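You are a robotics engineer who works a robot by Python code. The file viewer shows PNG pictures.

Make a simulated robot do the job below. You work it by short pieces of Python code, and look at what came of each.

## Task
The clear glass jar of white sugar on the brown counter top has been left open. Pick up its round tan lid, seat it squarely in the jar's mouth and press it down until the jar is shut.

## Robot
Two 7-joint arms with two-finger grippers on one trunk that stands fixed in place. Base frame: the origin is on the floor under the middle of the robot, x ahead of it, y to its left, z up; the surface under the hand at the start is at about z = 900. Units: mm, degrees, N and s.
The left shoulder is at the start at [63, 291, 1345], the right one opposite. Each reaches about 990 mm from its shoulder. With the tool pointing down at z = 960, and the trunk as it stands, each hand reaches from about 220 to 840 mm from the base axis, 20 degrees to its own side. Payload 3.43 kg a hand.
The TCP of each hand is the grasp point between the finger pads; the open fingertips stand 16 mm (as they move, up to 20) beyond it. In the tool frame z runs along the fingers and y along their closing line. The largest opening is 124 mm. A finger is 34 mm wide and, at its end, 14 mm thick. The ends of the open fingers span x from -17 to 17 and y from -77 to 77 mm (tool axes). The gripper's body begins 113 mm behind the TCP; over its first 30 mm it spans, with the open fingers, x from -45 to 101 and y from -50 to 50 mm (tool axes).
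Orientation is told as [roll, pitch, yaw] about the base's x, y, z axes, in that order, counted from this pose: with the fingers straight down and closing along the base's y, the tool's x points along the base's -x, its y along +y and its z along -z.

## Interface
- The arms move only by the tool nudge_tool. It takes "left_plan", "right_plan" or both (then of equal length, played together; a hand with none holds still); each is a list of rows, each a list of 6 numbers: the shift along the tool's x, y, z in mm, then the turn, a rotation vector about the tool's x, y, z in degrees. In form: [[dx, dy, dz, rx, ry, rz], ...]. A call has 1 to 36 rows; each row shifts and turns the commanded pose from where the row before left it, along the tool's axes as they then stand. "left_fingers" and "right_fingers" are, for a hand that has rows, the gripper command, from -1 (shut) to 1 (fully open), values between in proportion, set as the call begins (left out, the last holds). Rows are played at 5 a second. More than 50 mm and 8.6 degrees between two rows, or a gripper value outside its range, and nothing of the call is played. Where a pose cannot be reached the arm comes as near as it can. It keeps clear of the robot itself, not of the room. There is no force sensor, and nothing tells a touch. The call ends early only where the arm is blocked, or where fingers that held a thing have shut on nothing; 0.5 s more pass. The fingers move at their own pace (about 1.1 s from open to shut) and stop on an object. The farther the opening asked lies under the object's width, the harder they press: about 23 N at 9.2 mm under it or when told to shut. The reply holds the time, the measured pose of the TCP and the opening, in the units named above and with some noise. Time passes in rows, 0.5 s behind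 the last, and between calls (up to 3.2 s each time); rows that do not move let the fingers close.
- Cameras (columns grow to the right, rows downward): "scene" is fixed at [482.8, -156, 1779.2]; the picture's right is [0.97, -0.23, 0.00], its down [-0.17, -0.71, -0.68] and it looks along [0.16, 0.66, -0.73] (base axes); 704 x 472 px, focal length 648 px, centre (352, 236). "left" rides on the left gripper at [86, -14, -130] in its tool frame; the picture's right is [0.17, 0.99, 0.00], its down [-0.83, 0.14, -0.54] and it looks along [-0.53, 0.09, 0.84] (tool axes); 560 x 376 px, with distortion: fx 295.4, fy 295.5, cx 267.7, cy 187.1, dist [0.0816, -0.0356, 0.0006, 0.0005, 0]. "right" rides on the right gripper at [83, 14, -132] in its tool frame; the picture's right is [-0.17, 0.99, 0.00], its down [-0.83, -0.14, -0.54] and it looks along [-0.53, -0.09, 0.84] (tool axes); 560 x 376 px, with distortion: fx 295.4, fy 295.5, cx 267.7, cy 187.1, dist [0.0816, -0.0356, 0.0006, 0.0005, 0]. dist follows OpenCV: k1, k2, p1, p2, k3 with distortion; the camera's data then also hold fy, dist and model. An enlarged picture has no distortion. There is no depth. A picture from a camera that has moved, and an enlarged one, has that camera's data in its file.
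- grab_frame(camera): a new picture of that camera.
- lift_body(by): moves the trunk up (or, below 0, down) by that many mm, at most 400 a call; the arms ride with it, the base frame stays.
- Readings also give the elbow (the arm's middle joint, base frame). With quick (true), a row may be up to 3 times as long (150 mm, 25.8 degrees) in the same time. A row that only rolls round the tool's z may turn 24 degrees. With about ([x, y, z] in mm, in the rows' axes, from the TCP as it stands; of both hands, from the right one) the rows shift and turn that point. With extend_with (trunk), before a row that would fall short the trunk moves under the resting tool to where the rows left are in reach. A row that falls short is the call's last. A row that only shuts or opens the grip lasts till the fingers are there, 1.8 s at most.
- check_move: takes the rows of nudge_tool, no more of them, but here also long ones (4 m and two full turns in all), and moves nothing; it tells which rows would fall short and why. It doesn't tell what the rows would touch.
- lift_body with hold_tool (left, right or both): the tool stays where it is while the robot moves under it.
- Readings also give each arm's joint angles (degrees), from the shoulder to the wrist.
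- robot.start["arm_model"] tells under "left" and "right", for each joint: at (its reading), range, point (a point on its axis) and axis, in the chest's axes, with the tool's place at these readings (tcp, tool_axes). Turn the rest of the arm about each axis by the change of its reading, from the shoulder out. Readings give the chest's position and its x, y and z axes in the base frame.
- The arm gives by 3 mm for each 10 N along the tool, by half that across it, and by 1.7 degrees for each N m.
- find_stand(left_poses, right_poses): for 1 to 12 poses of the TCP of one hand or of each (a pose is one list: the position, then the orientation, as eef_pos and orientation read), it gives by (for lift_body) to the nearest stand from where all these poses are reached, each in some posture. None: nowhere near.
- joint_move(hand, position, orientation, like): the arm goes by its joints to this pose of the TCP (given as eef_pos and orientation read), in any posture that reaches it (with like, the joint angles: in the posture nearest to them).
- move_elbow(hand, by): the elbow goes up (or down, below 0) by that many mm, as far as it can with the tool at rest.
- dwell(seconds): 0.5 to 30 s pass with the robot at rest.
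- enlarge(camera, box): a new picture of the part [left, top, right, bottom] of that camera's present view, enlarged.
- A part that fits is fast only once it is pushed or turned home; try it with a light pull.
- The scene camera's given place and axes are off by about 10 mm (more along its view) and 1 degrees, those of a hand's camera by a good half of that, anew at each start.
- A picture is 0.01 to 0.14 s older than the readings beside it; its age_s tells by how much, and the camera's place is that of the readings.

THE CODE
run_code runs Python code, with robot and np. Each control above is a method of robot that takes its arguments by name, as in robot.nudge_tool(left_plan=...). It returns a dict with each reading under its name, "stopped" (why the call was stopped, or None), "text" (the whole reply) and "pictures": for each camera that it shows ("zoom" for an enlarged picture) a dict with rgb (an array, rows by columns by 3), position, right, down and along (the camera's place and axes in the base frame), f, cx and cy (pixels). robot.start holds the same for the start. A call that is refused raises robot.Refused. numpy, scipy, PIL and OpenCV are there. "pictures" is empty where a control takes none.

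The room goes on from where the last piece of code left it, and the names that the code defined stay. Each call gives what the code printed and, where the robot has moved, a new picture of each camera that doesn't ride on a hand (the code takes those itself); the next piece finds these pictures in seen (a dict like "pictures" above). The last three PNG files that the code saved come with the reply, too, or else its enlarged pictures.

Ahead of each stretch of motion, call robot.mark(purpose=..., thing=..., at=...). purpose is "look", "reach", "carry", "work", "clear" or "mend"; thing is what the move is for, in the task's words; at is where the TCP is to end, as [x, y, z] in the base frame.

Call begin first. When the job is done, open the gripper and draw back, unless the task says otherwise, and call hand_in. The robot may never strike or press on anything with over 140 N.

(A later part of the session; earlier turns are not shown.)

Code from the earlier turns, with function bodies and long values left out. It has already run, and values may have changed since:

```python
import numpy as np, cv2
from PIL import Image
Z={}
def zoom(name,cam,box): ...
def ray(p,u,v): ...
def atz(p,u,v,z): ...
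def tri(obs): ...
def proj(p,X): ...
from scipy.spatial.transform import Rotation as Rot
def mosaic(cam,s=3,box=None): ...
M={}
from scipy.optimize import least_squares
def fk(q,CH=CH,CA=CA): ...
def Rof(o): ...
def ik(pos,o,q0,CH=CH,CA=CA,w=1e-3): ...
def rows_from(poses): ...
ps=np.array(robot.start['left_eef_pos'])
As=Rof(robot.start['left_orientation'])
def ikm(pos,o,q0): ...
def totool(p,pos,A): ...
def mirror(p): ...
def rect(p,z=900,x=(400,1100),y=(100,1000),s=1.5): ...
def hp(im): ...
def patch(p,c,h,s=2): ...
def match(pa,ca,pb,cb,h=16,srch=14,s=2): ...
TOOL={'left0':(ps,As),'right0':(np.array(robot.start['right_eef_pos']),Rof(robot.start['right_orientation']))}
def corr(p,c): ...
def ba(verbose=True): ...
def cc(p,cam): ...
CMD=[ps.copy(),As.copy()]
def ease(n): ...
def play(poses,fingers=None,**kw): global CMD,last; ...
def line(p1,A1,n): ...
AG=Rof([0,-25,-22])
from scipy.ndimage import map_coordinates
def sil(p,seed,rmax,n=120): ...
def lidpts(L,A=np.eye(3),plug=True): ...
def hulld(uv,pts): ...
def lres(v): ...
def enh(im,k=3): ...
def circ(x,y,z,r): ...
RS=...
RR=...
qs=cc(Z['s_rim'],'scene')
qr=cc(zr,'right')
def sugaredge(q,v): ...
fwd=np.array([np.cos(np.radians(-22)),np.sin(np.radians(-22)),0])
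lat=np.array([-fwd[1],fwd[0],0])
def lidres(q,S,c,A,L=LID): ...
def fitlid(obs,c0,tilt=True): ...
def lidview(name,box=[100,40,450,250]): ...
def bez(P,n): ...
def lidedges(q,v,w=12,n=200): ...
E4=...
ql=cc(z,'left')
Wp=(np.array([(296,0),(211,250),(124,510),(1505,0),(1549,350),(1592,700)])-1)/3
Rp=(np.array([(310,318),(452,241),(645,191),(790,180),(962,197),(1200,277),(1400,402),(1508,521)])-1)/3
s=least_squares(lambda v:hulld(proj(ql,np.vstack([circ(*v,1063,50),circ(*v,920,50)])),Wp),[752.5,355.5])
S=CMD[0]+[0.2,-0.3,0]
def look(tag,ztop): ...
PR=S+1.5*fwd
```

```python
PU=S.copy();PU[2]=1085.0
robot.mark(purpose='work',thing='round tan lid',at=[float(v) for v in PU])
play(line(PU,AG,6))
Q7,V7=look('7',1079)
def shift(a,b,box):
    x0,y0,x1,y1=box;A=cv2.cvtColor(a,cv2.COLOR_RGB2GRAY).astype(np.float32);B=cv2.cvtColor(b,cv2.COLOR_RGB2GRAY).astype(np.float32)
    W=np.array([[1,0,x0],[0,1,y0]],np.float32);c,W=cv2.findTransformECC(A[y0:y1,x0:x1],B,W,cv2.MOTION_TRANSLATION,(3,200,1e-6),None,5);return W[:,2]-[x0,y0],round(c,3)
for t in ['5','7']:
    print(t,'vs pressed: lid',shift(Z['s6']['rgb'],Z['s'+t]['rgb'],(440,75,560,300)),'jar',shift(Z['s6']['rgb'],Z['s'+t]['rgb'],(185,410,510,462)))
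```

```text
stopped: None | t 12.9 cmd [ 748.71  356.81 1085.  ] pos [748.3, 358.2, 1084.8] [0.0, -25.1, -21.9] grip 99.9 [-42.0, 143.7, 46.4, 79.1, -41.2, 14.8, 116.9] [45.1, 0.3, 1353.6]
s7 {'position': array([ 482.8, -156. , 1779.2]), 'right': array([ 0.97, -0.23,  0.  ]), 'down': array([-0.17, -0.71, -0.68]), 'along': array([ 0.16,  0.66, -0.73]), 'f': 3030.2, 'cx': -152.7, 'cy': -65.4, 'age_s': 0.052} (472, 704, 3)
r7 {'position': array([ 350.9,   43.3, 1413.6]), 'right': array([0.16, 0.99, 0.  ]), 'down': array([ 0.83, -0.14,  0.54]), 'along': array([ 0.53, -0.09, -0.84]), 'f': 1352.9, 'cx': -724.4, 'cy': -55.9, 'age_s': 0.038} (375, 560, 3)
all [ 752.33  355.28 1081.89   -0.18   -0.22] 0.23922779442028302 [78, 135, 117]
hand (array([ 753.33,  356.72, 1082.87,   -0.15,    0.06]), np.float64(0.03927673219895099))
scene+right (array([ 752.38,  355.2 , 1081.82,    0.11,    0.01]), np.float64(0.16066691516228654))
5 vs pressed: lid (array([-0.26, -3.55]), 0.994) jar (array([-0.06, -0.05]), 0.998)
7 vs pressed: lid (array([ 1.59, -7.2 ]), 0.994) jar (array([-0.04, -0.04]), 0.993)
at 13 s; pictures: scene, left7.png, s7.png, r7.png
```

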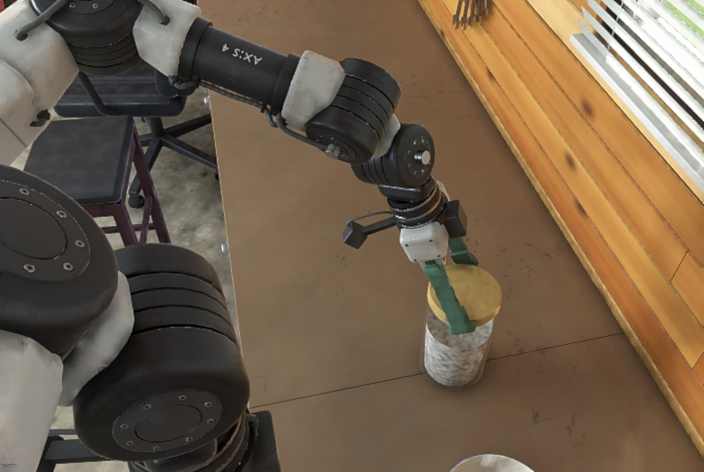

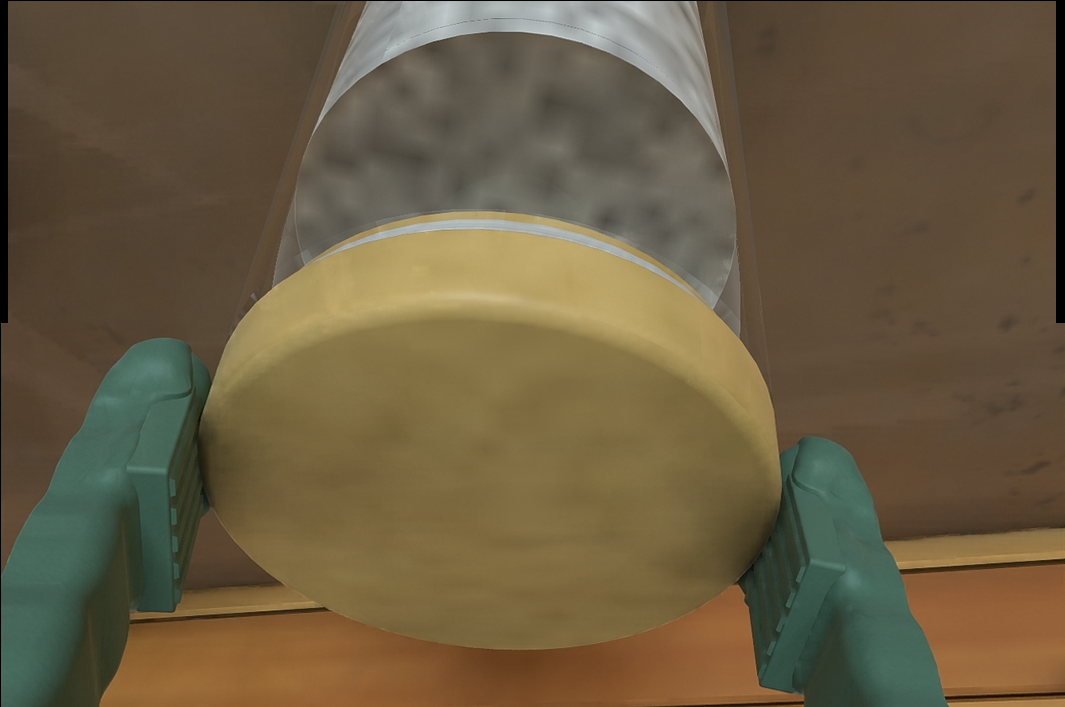

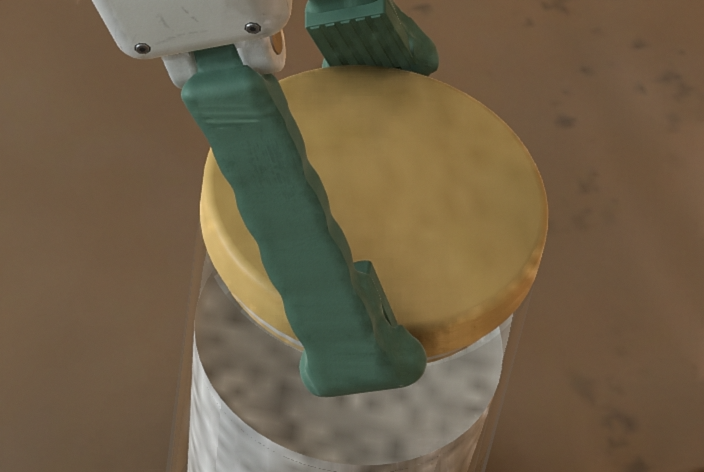

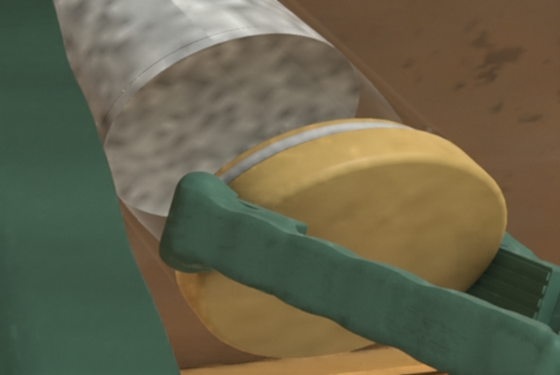

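```python
UP=S+[0.2,-0.3,0];UP[2]=1103.0
robot.mark(purpose='mend',thing='round tan lid',at=[float(v) for v in UP])
play(line(UP,AG,4))
Q8,V8=look('8',1100)
for t in ['5','6','7']:
    m=M['left'+t];print(t,m['cx'],m['cy'])
Image.fromarray(np.vstack([cv2.resize(enh(M['left'+t]['rgb'],2)[195:345,215:785],None,fx=3,fy=3,interpolation=cv2.INTER_CUBIC) for t in '567'])).save('cmp.png')
```

```text
stopped: None | t 14.1 cmd [ 748.91  356.51 1103.  ] pos [748.6, 356.7, 1103.5] [0.0, -25.1, -21.9] grip 99.9 [-40.2, 143.8, 46.6, 79.3, -42.5, 16.0, 117.0] [45.1, 0.4, 1353.6]
s8 {'position': array([ 482.8, -156. , 1779.2]), 'right': array([ 0.97, -0.23,  0.  ]), 'down': array([-0.17, -0.71, -0.68]), 'along': array([ 0.16,  0.66, -0.73]), 'f': 3030.2, 'cx': -152.7, 'cy': -65.4, 'age_s': 0.052} (472, 704, 3)
r8 {'position': array([ 351. ,   43.4, 1413.4]), 'right': array([0.16, 0.99, 0.  ]), 'down': array([ 0.83, -0.14,  0.54]), 'along': array([ 0.53, -0.09, -0.84]), 'f': 1352.9, 'cx': -724.4, 'cy': -55.9, 'age_s': 0.038} (375, 560, 3)
all [ 752.03  354.47 1100.3     0.23   -0.32] 0.30360674602812937 [160, 135, 96]
hand (array([ 752.78,  354.75, 1100.26,    0.03,    0.03]), np.float64(0.03695989459469526))
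scene+right (array([ 752.1 ,  354.74, 1099.8 ,   -0.47,   -0.04]), np.float64(0.18048110639848086))
5 511.58548332391183 561.2
6 511.58548332391183 561.2
7 511.58548332391183 561.2
at 14 s; pictures: scene, s8.png, r8.png, cmp.png
```

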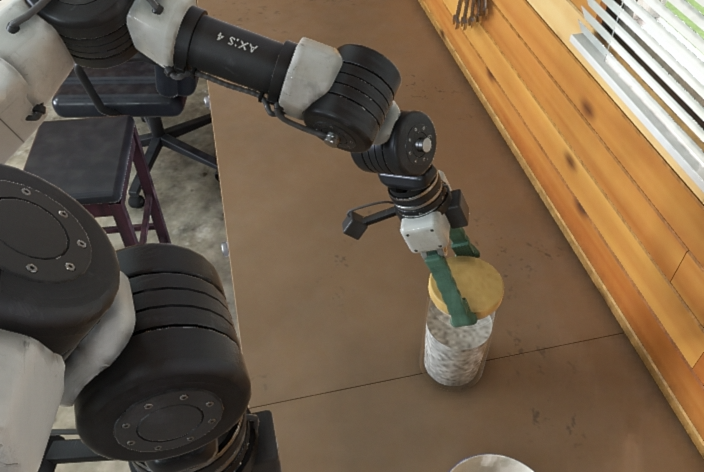

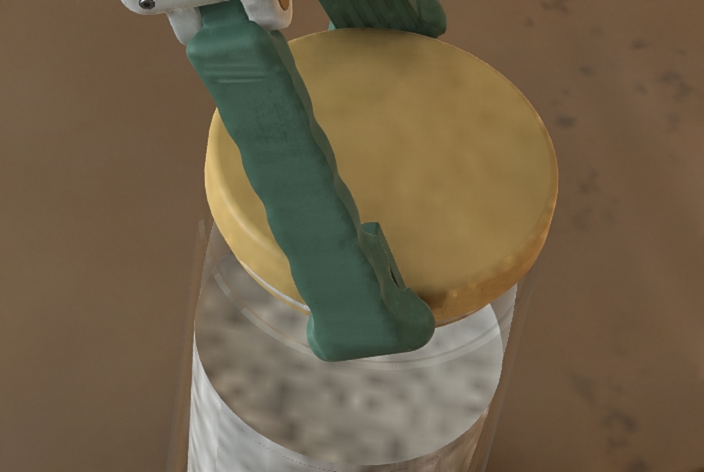

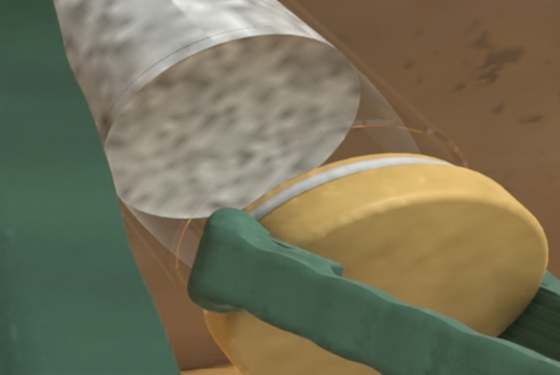

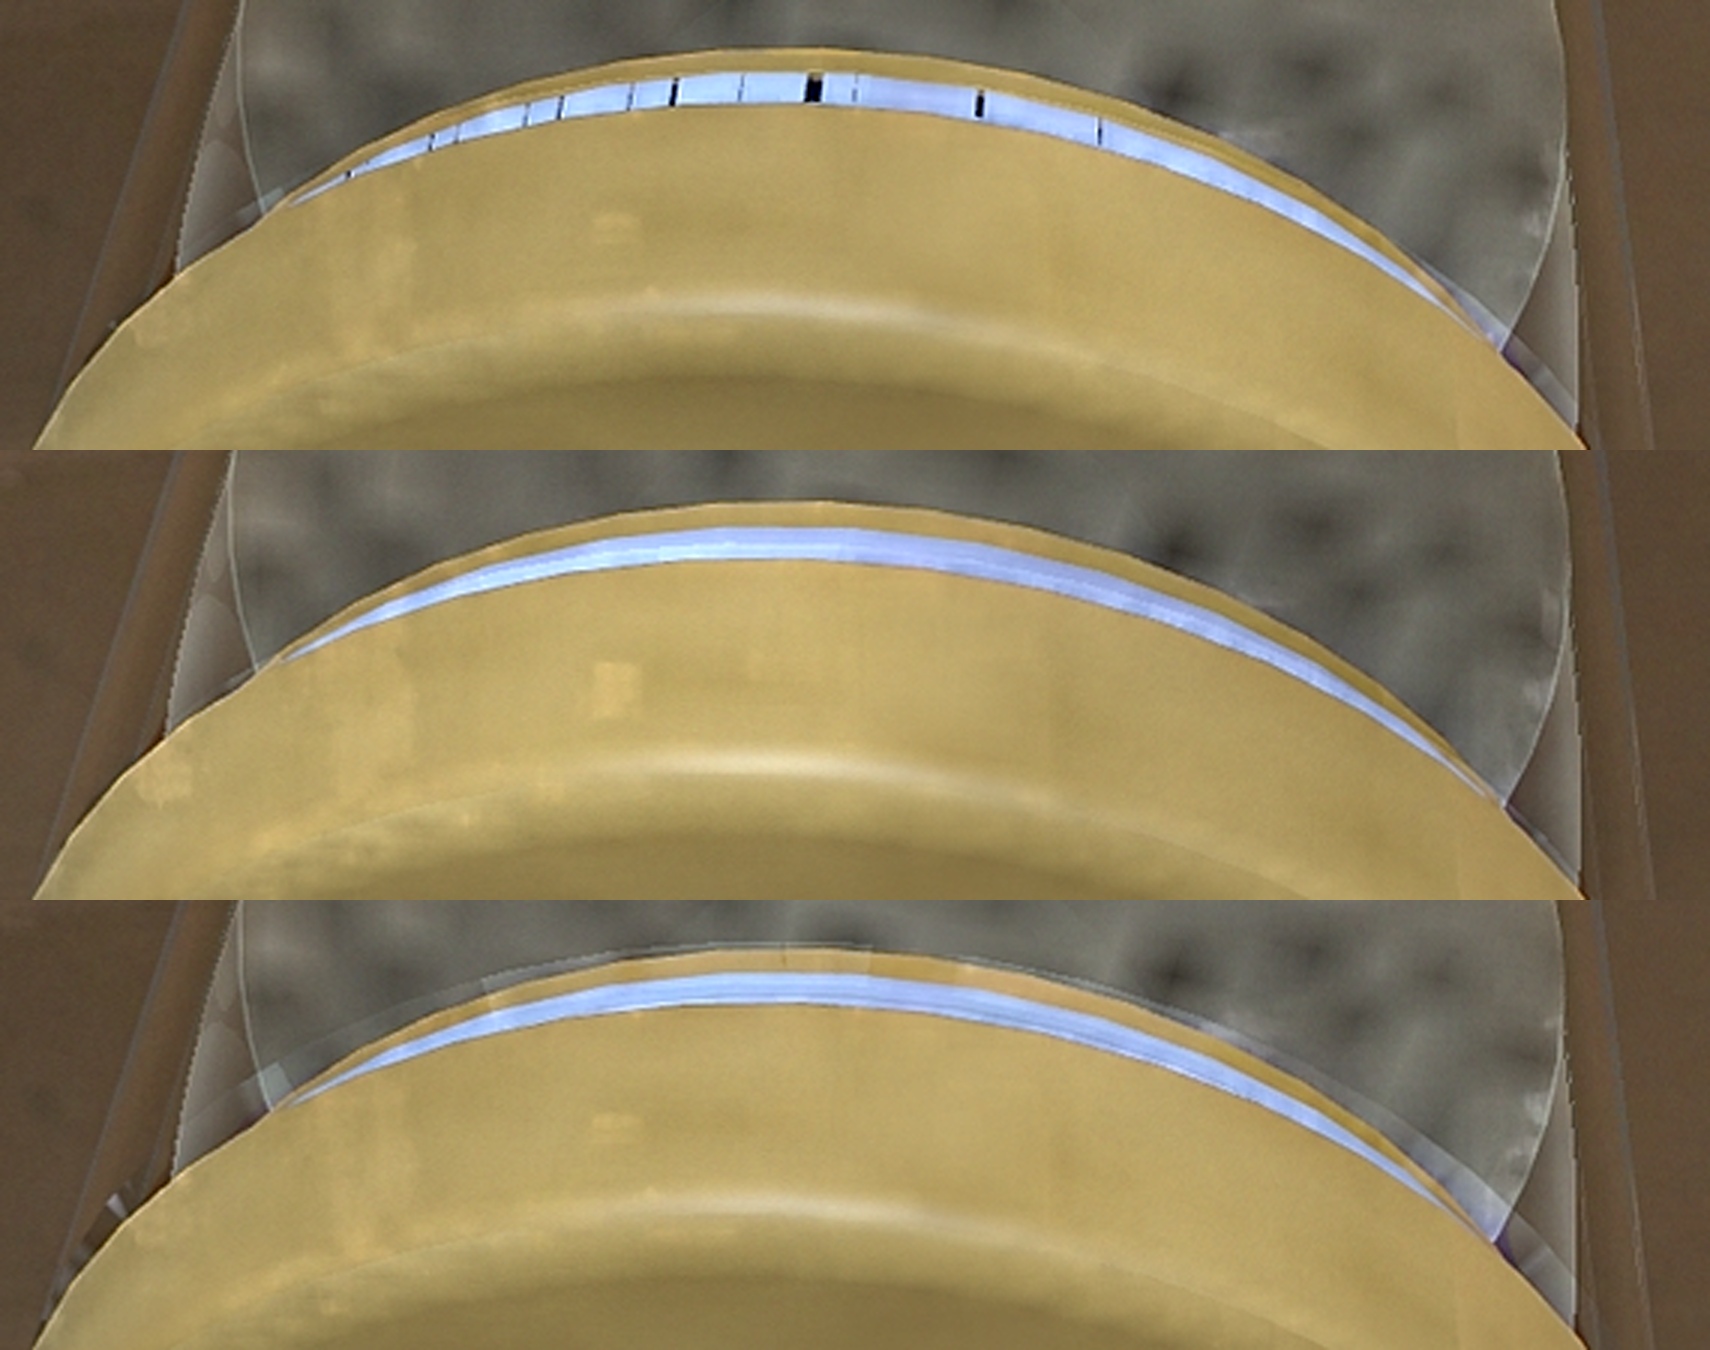

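```python
SEAT=S+[0.1,-0.3,0];SEAT[2]=1081.7
def pz(z):
    p=SEAT+fwd*0.14*max(0,SEAT[2]-z)-lat*0.05*max(0,SEAT[2]-z);p[2]=z;return (p,AG)
robot.mark(purpose='work',thing='round tan lid',at=[float(v) for v in SEAT])
play([pz(z) for z in [1100.5,1095,1089,1084.5,1080.5,1076,1071.5,1067.5,1064.5,1063.5,1063.5,1063.5]])
Q9,V9=look('9',1078)
print('vs pressed: lid',shift(Z['s6']['rgb'],Z['s9']['rgb'],(440,75,560,300)),'jar',shift(Z['s6']['rgb'],Z['s9']['rgb'],(185,410,510,462)))
Image.fromarray(np.vstack([cv2.resize(enh(M['left'+t]['rgb'],2)[195:375,205:795],None,fx=3,fy=3,interpolation=cv2.INTER_CUBIC) for t in '69'])).save('cmp.png')
```

```text
stopped: None | t 16.6 cmd [ 750.83  354.71 1063.5 ] pos [750.4, 357.4, 1077.5] [0.4, -26.0, -22.0] grip 100.4 [-43.1, 143.7, 46.4, 79.0, -39.8, 13.5, 117.1] [40.7, -0.4, 1352.1]
s9 {'position': array([ 482.8, -156. , 1779.2]), 'right': array([ 0.97, -0.23,  0.  ]), 'down': array([-0.17, -0.71, -0.68]), 'along': array([ 0.16,  0.66, -0.73]), 'f': 3030.2, 'cx': -152.7, 'cy': -65.4, 'age_s': 0.052} (472, 704, 3)
r9 {'position': array([ 347.9,   41.9, 1413.6]), 'right': array([0.17, 0.99, 0.  ]), 'down': array([ 0.83, -0.14,  0.54]), 'along': array([ 0.53, -0.09, -0.84]), 'f': 1352.9, 'cx': -724.4, 'cy': -55.9, 'age_s': 0.037} (375, 560, 3)
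all [ 752.76  354.27 1079.24   -0.14   -0.33] 0.19344989490103293 [167, 133, 139]
hand (array([ 752.05,  354.94, 1080.11,    0.07,    0.4 ]), np.float64(0.048847937381064806))
scene+right (array([ 752.18,  352.88, 1080.93,    0.1 ,    0.85]), np.float64(0.12582126530729953))
vs pressed: lid (array([1.72, 0.32]), 0.995) jar (array([0.75, 0.23]), 0.995)
at 17 s; pictures: scene, s9.png, r9.png, cmp.png
```

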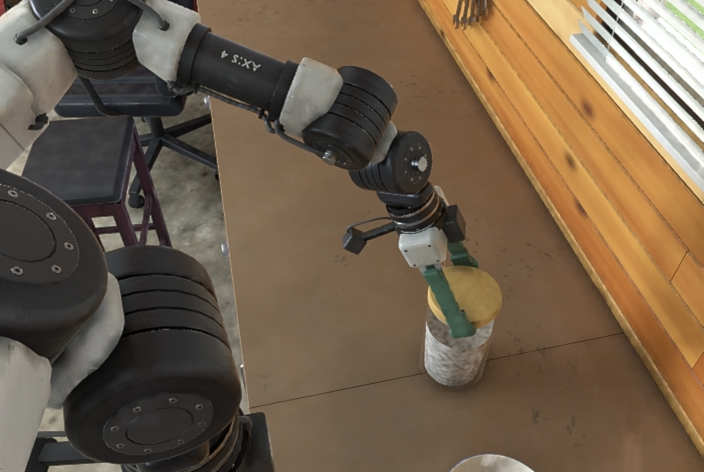

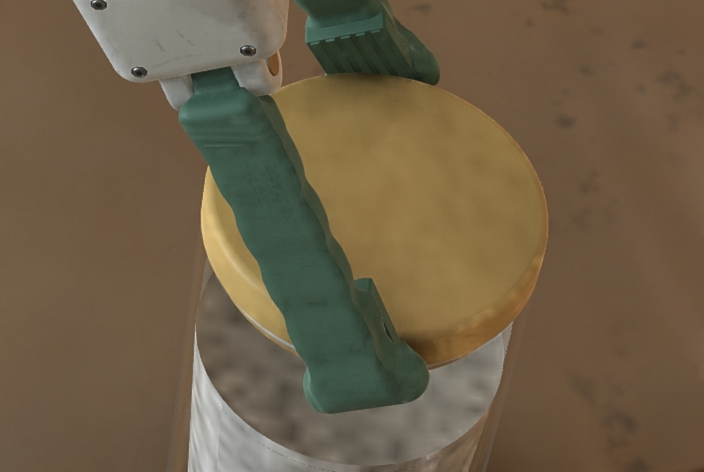

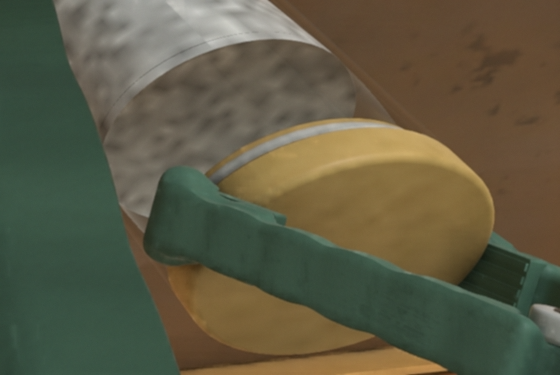

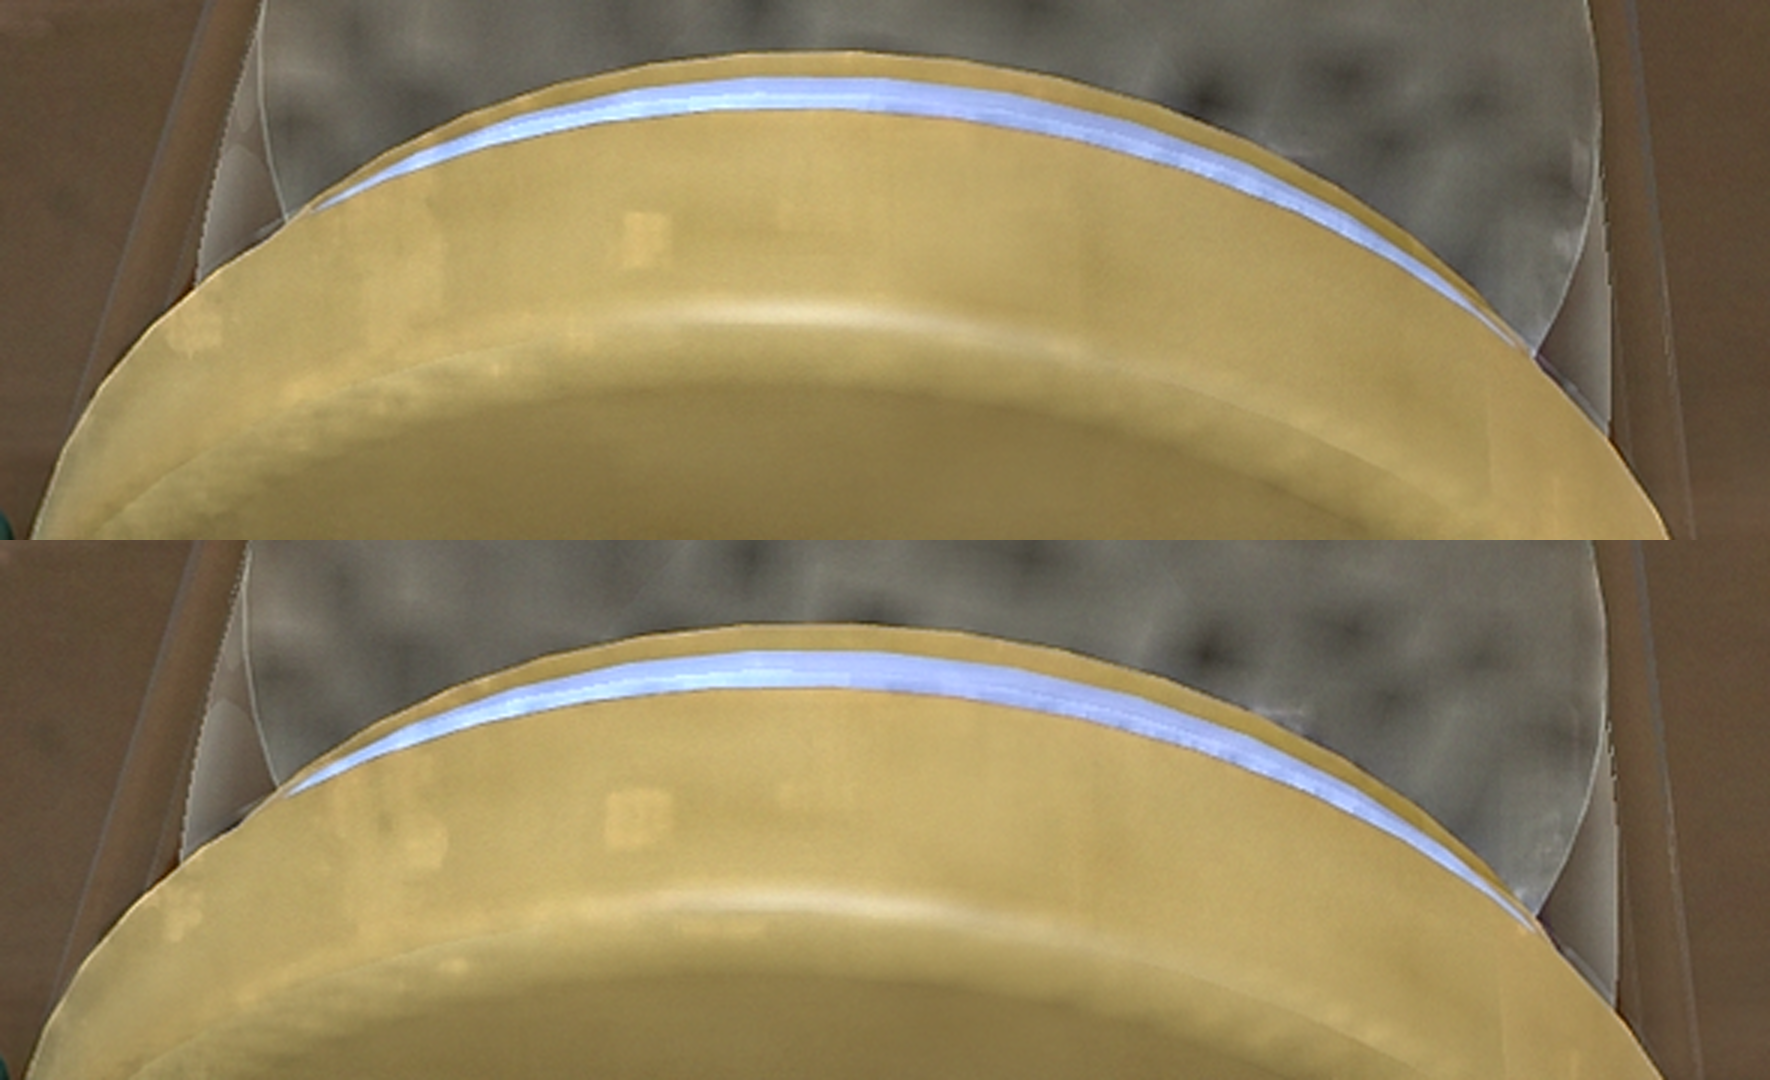

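```python
camT=totool(cc(M['left0'],'left'),ps,As)
def lid_in_hand(name,z0):
    q=dict(M[name]);q['position']=AG@camT['position']
    for k in ['right','down','along']:q[k]=AG@camT[k]
    v=np.array([4,-2,z0,0,0.])
    for w in [16,6,4]:
        E=[(q,lidedges(q,v,w,400))];v,e=fitlid(E,v[:3])
    return v,e,len(E[0][1])
for t,z0 in zip('456789',[-3]*5+[2]):print(t,lid_in_hand('left'+t,z0),TOOL['left'+t][0])
```

```text
4 (array([ 4.18, -1.92, -3.11,  0.04,  0.23]), np.float64(0.042509724398414835), 328) [ 748.3  357.4 1104.8]
5 (array([ 4.18, -1.91, -3.1 ,  0.09,  0.33]), np.float64(0.043863944757478755), 325) [ 747.9  357.6 1084.1]
6 (array([ 4.23, -1.92, -3.07,  0.29,  0.86]), np.float64(0.043977971232078666), 326) [ 748.8  358.4 1081.7]
7 (array([ 4.16, -1.9 , -3.07,  0.05,  0.29]), np.float64(0.04276739020765444), 326) [ 748.3  358.2 1084.8]
8 (array([ 4.14, -1.9 , -3.05,  0.05,  0.33]), np.float64(0.044602832511639004), 326) [ 748.6  356.7 1103.5]
9 (array([ 3.55, -1.56,  0.24,  0.23,  1.52]), np.float64(0.04426708622223939), 324) [ 750.4  357.4 1077.5]
at 17 s; pictures: none, as the robot has not moved
```

```python
PU=SEAT+[1.0,-0.4,0];PU[2]=1080.0
robot.mark(purpose='work',thing='round tan lid',at=[float(v) for v in PU])
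p0=CMD[0].copy()
play([(p0+(PU-p0)*s,AG) for s in [.12,.35,.6,.78,.9,.97,1]])
QA,VA=look('A',1079)
print('vs pressed: lid',shift(Z['s9']['rgb'],Z['sA']['rgb'],(440,75,560,300)),'jar',shift(Z['s9']['rgb'],Z['sA']['rgb'],(185,410,510,462)),'finger',shift(Z['s9']['rgb'],Z['sA']['rgb'],(296,372,440,420)))
print(lid_in_hand('leftA',0))
Image.fromarray(np.vstack([cv2.resize(enh(M['left'+t]['rgb'],2)[195:375,205:795],None,fx=3,fy=3,interpolation=cv2.INTER_CUBIC) for t in '9A'])).save('cmp.png')
```

```text
stopped: None | t 18.5 cmd [ 749.81  356.11 1080.  ] pos [750.6, 357.9, 1080.1] [-0.1, -25.2, -22.0] grip 100.4 [-42.4, 143.9, 46.2, 78.8, -40.7, 14.8, 116.9] [45.7, 0.1, 1352.0]
sA {'position': array([ 482.8, -156. , 1779.2]), 'right': array([ 0.97, -0.23,  0.  ]), 'down': array([-0.17, -0.71, -0.68]), 'along': array([ 0.16,  0.66, -0.73]), 'f': 3030.2, 'cx': -152.7, 'cy': -65.4, 'age_s': 0.035} (472, 704, 3)
rA {'position': array([ 350.9,   42.5, 1414. ]), 'right': array([ 0.17,  0.99, -0.  ]), 'down': array([ 0.83, -0.14,  0.54]), 'along': array([ 0.53, -0.09, -0.84]), 'f': 1352.9, 'cx': -724.4, 'cy': -55.9, 'age_s': 0.054} (375, 560, 3)
all [ 753.02  355.35 1081.32   -0.36   -0.39] 0.28478119237283805 [160, 134, 123]
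hand (array([ 753.  ,  355.75, 1082.08,   -0.28,    0.34]), np.float64(0.040484080101515094))
scene+right (array([ 753.18,  355.47, 1080.84,   -0.12,    0.2 ]), np.float64(0.1627344004723658))
vs pressed: lid (array([ 1.53, -6.01]), 0.992) jar (array([-0.59, -0.49]), 0.989) finger (array([ 0.24, -7.14]), 0.98)
(array([ 3.54, -1.57,  0.22, -0.16,  0.58]), np.float64(0.044238161488023064), 323)
at 18 s; pictures: scene, sA.png, rA.png, cmp.png
```

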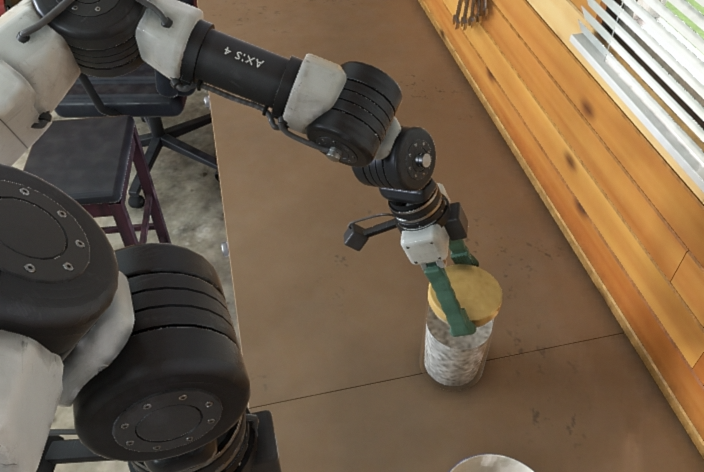

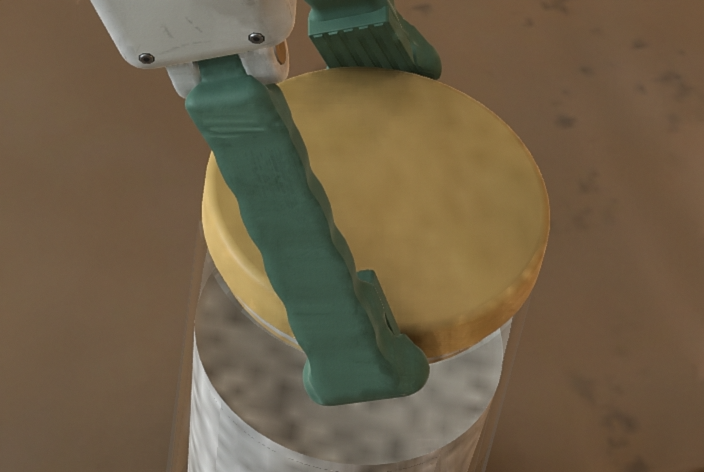

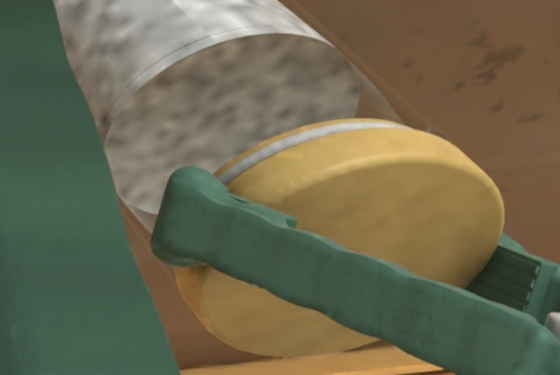

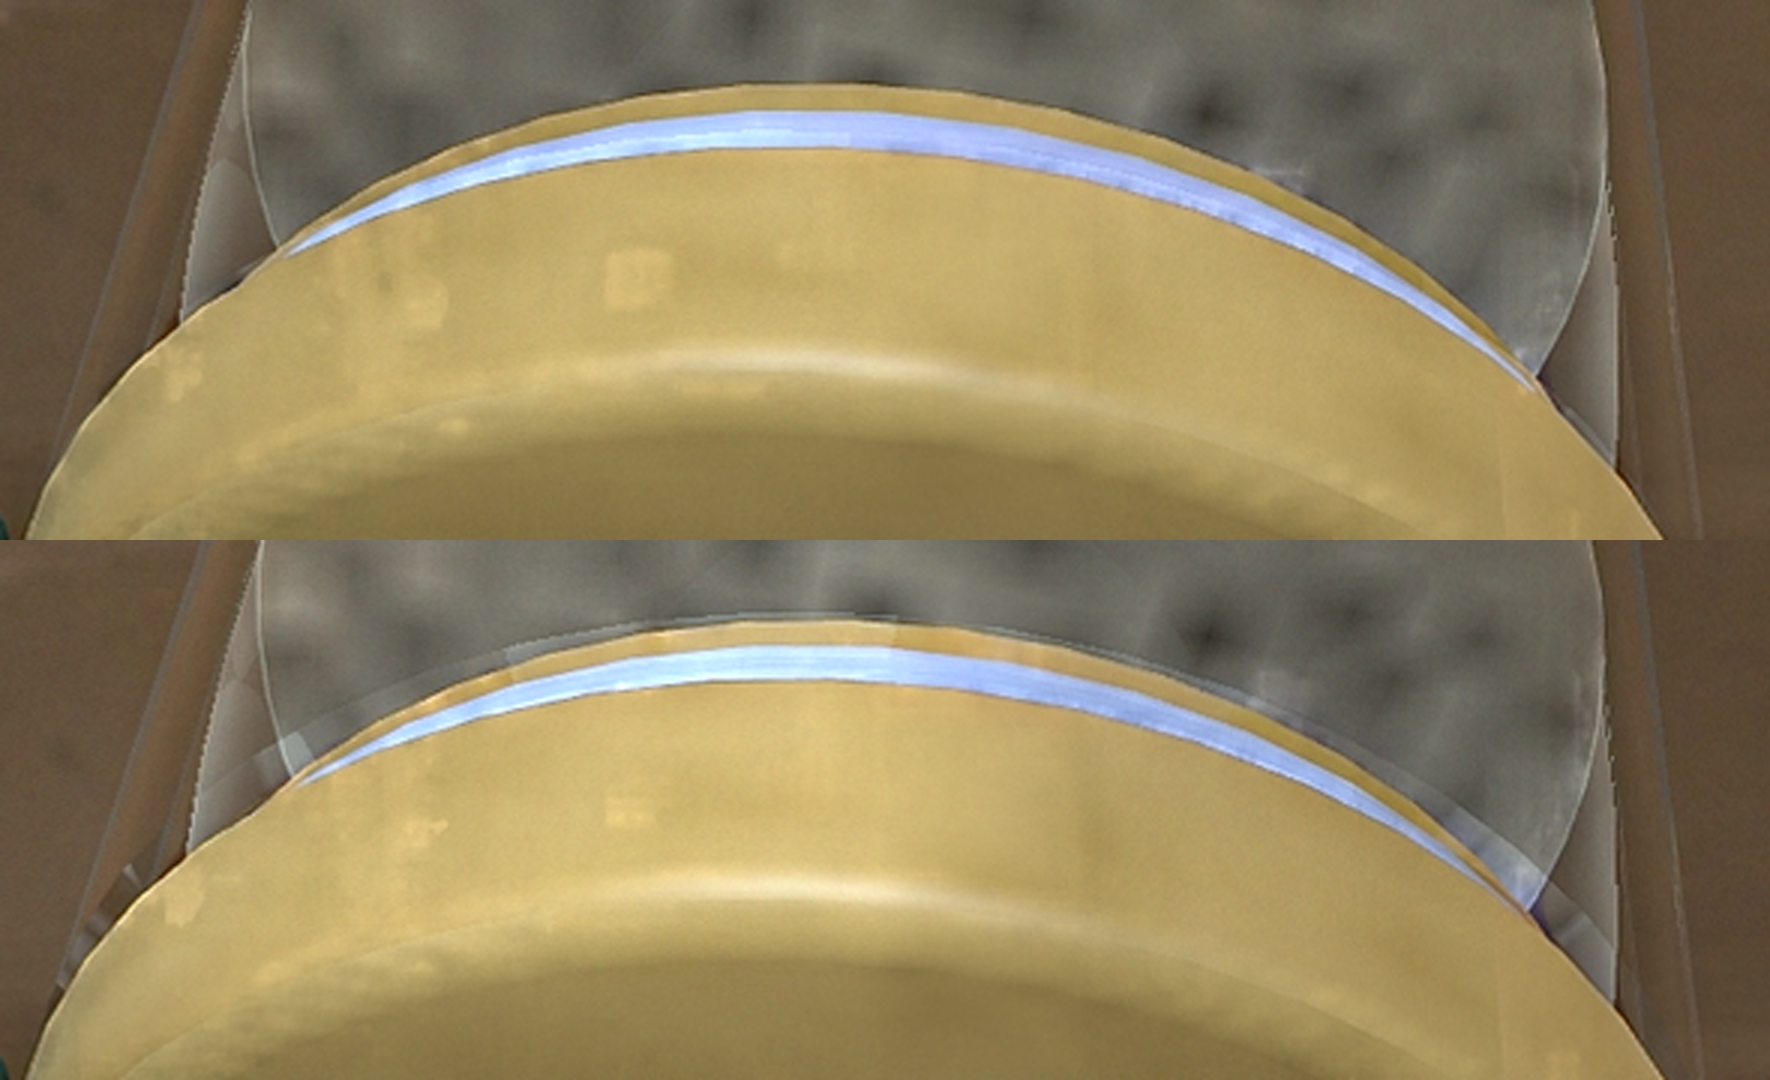

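```python
def handq(name):
    q=dict(M[name]);q['position']=AG@camT['position']
    for k in ['right','down','along']:q[k]=AG@camT[k]
    return q
def wallplane(q,c,side,R,z0,z1,ch,sgn,w=7):
    o=q['position'];d=c[:2]-o[:2];D=np.linalg.norm(d);a=np.arctan2(d[1],d[0])+side*(np.pi/2+np.arcsin(R/D))
    pts=proj(q,np.array([[c[0]+R*np.cos(a),c[1]+R*np.sin(a),c[2]+z] for z in np.linspace(z0,z1,80)]))
    g=cv2.GaussianBlur(q['rgb'][...,ch].astype(np.float32),(0,0),1.0);out=[]
    for u,v in pts:
        if v<6:continue
        xs=u+side*np.arange(-w,w,.1);val=map_coordinates(g,[np.full(len(xs),v),xs],order=3,prefilter=False);gr=sgn*np.gradient(val);out.append((xs[gr.argmax()],v))
    out=np.array(out);s=least_squares(lambda k:k[0]*out[:,1]+k[1]-out[:,0],np.polyfit(out[:,1],out[:,0],1),loss='cauchy',f_scale=.4)
    n=np.cross(ray(q,np.polyval(s.x,0),0)[1],ray(q,np.polyval(s.x,300),300)[1]);n/=np.linalg.norm(n);n*=np.sign(n@lat)
    return n,np.median(abs(s.fun))
for t,z0 in zip('456789A',[-3]*5+[0,0]):
    v=lid_in_hand('left'+t,z0)[0];q=handq('left'+t);dz=-22 if t in '48' else 0
    ax=Rot.from_rotvec(np.radians([v[3],v[4],0])).apply([0,0,1])
    n1,e1=wallplane(q,v[:3],-1,50,-42+dz,-150,2,-1);n2,e2=wallplane(q,v[:3],1,50,-42+dz,-150,2,-1)
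    c=v[:3]-14*ax-q['position'];nb=(n1+n2)/np.linalg.norm(n1+n2);ja=np.cross(n1,n2);ja/=np.linalg.norm(ja)*np.sign(ja[2])
    print(t,'side offset %.2f'%(c@nb),'dist to walls',round(c@n1,2),round(c@n2,2),'tilt side %.2f fwd %.2f'%(np.degrees(ax@nb),np.degrees((ax-ja)@fwd)),round(e1,2),round(e2,2))
for t in '56789A':print(t,'jar',shift(Z['s5']['rgb'],Z['s'+t]['rgb'],(185,420,510,466)),'lid',shift(Z['s6']['rgb'],Z['s'+t]['rgb'],(440,75,560,300)) if t!='8' else '')
```

```text
4 side offset 0.04 dist to walls 49.88 -49.81 tilt side -0.00 fwd 0.19 0.06 0.05
5 side offset -0.21 dist to walls 49.57 -49.95 tilt side -0.01 fwd 0.21 0.08 0.06
6 side offset 0.00 dist to walls 49.89 -49.89 tilt side 0.02 fwd 0.21 0.08 0.07
7 side offset -0.04 dist to walls 49.87 -49.95 tilt side 0.02 fwd 0.17 0.06 0.08
8 side offset -0.52 dist to walls 49.38 -50.34 tilt side 0.06 fwd 0.21 0.09 0.05
9 side offset 0.00 dist to walls 49.88 -49.88 tilt side 0.04 fwd 0.26 0.06 0.07
A side offset -0.06 dist to walls 50.01 -50.12 tilt side 0.34 fwd 0.32 0.05 0.06
5 jar (array([-0.01, -0.  ]), 1.0) lid (array([-0.26, -3.55]), 0.994)
6 jar (array([0.08, 0.1 ]), 0.998) lid (array([-0.  , -0.01]), 1.0)
7 jar (array([ 0.  , -0.02]), 0.998) lid (array([ 1.59, -7.2 ]), 0.994)
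8 jar (array([0.02, 0.02]), 0.975) lid 
9 jar (array([0.73, 0.11]), 0.995) lid (array([1.72, 0.32]), 0.995)
A jar (array([ 0.24, -0.35]), 0.998) lid (array([ 3.32, -5.5 ]), 0.995)
at 18 s; pictures: none, as the robot has not moved
```

```python
SEAT=np.array([749.3,356.5,1078.2])
UP=SEAT.copy();UP[2]=1101
robot.mark(purpose='mend',thing='round tan lid',at=[float(v) for v in UP])
play(line(UP,AG,4))
def concentric(t,z0,dz=0):
    v=lid_in_hand('left'+t,z0)[0];q=handq('left'+t)
    ax=Rot.from_rotvec(np.radians([v[3],v[4],0])).apply([0,0,1])
    n1,e1=wallplane(q,v[:3],-1,50,-42+dz,-150,2,-1);n2,e2=wallplane(q,v[:3],1,50,-42+dz,-150,2,-1)
    c=v[:3]-14*ax-q['position'];nb=(n1+n2)/np.linalg.norm(n1+n2);ja=np.cross(n1,n2);ja/=np.linalg.norm(ja)*np.sign(ja[2])
    print(t,'in hand',v,'side offset %.2f'%(c@nb),'dist to walls',round(c@n1,2),round(c@n2,2),'tilt side %.2f fwd %.2f'%(np.degrees(ax@nb),np.degrees((ax-ja)@fwd)),round(e1,2),round(e2,2));return c@nb
lidview('leftB',[100,0,450,235]);off=concentric('B',0,-22)
if abs(off)<1:
    robot.mark(purpose='work',thing='round tan lid',at=[float(v) for v in SEAT])
    play([pz(z) for z in [1098,1092,1086,1081,1077,1073,1069.5,1066.8,1065.7,1065.7,1065.7]])
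    QC,VC=look('C',1078);concentric('C',0)
    print('vs first press: lid',shift(Z['s6']['rgb'],Z['sC']['rgb'],(440,75,560,300)),'jar',shift(Z['s6']['rgb'],Z['sC']['rgb'],(185,420,510,466)))
```

```text
stopped: None | t 19.5 cmd [ 749.3  356.5 1101. ] pos [748.9, 356.9, 1100.7] [0.0, -25.2, -22.1] grip 100.4 [-40.4, 143.9, 46.3, 79.2, -42.2, 16.0, 117.1] [45.6, 0.1, 1352.0]
B in hand [ 3.53 -1.57  0.25 -0.15  0.59] side offset -0.72 dist to walls 49.13 -50.46 tilt side 0.32 fwd 0.35 0.08 0.06
stopped: None | t 21.8 cmd [ 750.69  355.26 1065.7 ] pos [749.0, 356.5, 1077.3] [0.4, -25.9, -22.1] grip 100.4 [-42.9, 143.7, 46.1, 79.1, -39.7, 13.7, 117.0] [42.3, 0.3, 1353.0]
sC {'position': array([ 482.8, -156. , 1779.2]), 'right': array([ 0.97, -0.23,  0.  ]), 'down': array([-0.17, -0.71, -0.68]), 'along': array([ 0.16,  0.66, -0.73]), 'f': 3030.2, 'cx': -152.7, 'cy': -65.4, 'age_s': 0.051} (472, 704, 3)
rC {'position': array([ 348.1,   41.8, 1412.6]), 'right': array([0.17, 0.99, 0.  ]), 'down': array([ 0.83, -0.14,  0.54]), 'along': array([ 0.53, -0.09, -0.84]), 'f': 1352.9, 'cx': -724.4, 'cy': -55.9, 'age_s': 0.037} (375, 560, 3)
all [ 751.93  353.51 1080.73   -0.24    0.67] 0.12868902065605656 [84, 132, 139]
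hand (array([ 753.28,  354.55, 1078.78,    0.75,    0.39]), np.float64(0.10665731337670892))
scene+right (array([ 751.81,  353.37, 1080.88,   -0.24,    0.63]), np.float64(0.09447193819378262))
C in hand [ 3.55 -1.56  0.25  0.1   1.22] side offset 0.00 dist to walls 49.88 -49.88 tilt side 0.05 fwd 0.24 0.06 0.08
vs first press: lid (array([ 0.23, -0.08]), 0.996) jar (array([ 0.12, -0.17]), 0.999)
at 22 s; pictures: scene, leftC.png, sC.png, rC.png
```

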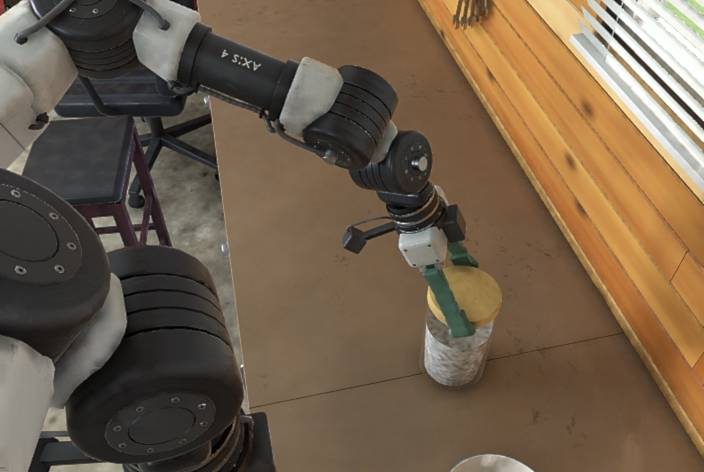

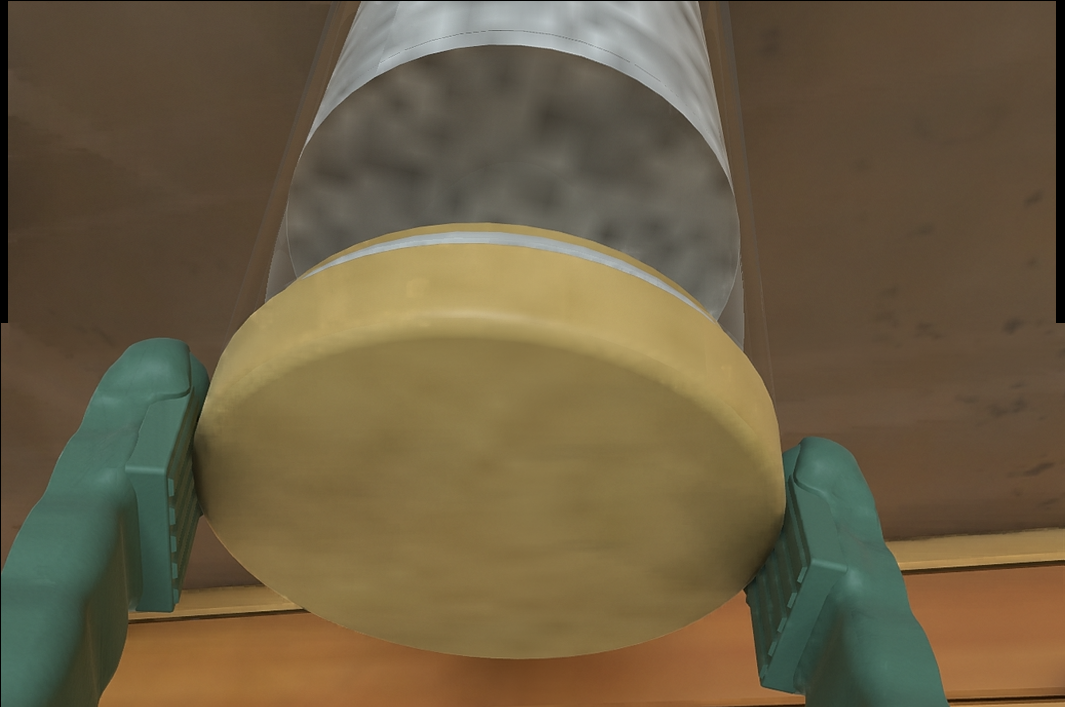

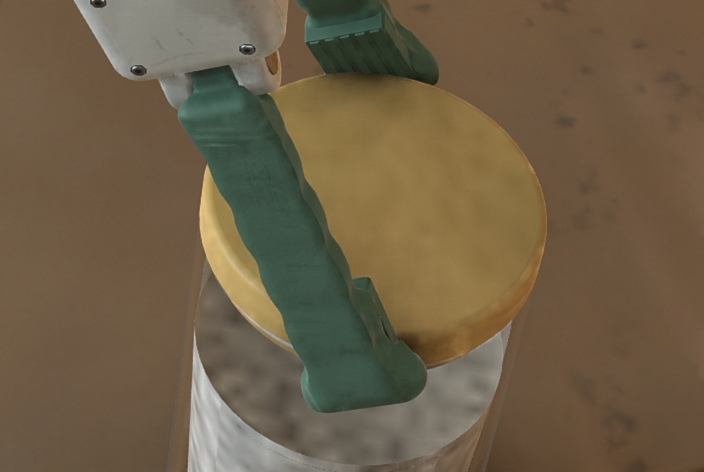

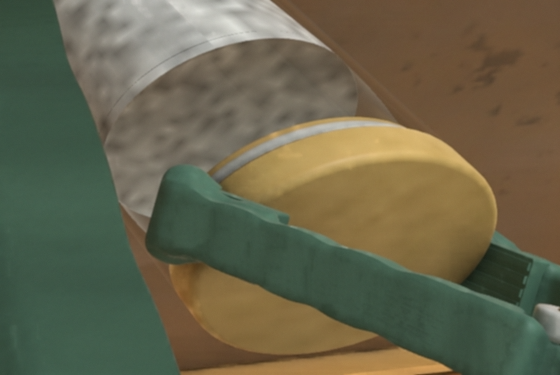

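```python
PU=np.array([749.1,356.5,1078.1])
robot.mark(purpose='work',thing='round tan lid',at=[float(v) for v in PU])
p0=CMD[0].copy()
play([(p0+(PU-p0)*s,AG) for s in [.12,.33,.55,.72,.84,.92,.97,1]])
QD,VD=look('D',1078.5);concentric('D',0)
print('vs pressed: lid',shift(Z['sC']['rgb'],Z['sD']['rgb'],(440,75,560,300)),'jar',shift(Z['sC']['rgb'],Z['sD']['rgb'],(185,420,510,466)))
Image.fromarray(np.vstack([cv2.resize(enh(M['left'+t]['rgb'],2)[195:375,205:795],None,fx=3,fy=3,interpolation=cv2.INTER_CUBIC) for t in 'CD'])).save('cmp.png')
```

```text
stopped: None | t 23.6 cmd [ 749.1  356.5 1078.1] pos [748.9, 356.6, 1077.3] [0.4, -25.3, -22.2] grip 100.4 [-42.5, 143.8, 46.0, 79.3, -40.3, 14.1, 117.2] [45.4, 0.1, 1353.8]
sD {'position': array([ 482.8, -156. , 1779.2]), 'right': array([ 0.97, -0.23,  0.  ]), 'down': array([-0.17, -0.71, -0.68]), 'along': array([ 0.16,  0.66, -0.73]), 'f': 3030.2, 'cx': -152.7, 'cy': -65.4, 'age_s': 0.051} (472, 704, 3)
rD {'position': array([ 349.8,   43.8, 1414. ]), 'right': array([0.17, 0.99, 0.  ]), 'down': array([ 0.83, -0.14,  0.54]), 'along': array([ 0.53, -0.09, -0.84]), 'f': 1352.9, 'cx': -724.4, 'cy': -55.9, 'age_s': 0.036} (375, 560, 3)
all [ 752.27  354.36 1079.47    0.23    0.58] 0.19314162322939646 [158, 132, 138]
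hand (array([ 752.81,  354.22, 1079.01,   -0.1 ,    0.21]), np.float64(0.04378881672050899))
scene+right (array([ 752.56,  355.4 , 1078.26,    0.06,   -0.02]), np.float64(0.13621682731326862))
D in hand [ 3.54 -1.58  0.25 -0.12  0.61] side offset -0.01 dist to walls 49.88 -49.89 tilt side 0.04 fwd 0.22 0.05 0.06
vs pressed: lid (array([-0.16, -0.12]), 0.997) jar (array([-0.03, -0.11]), 0.999)
at 24 s; pictures: scene, sD.png, rD.png, cmp.png
```

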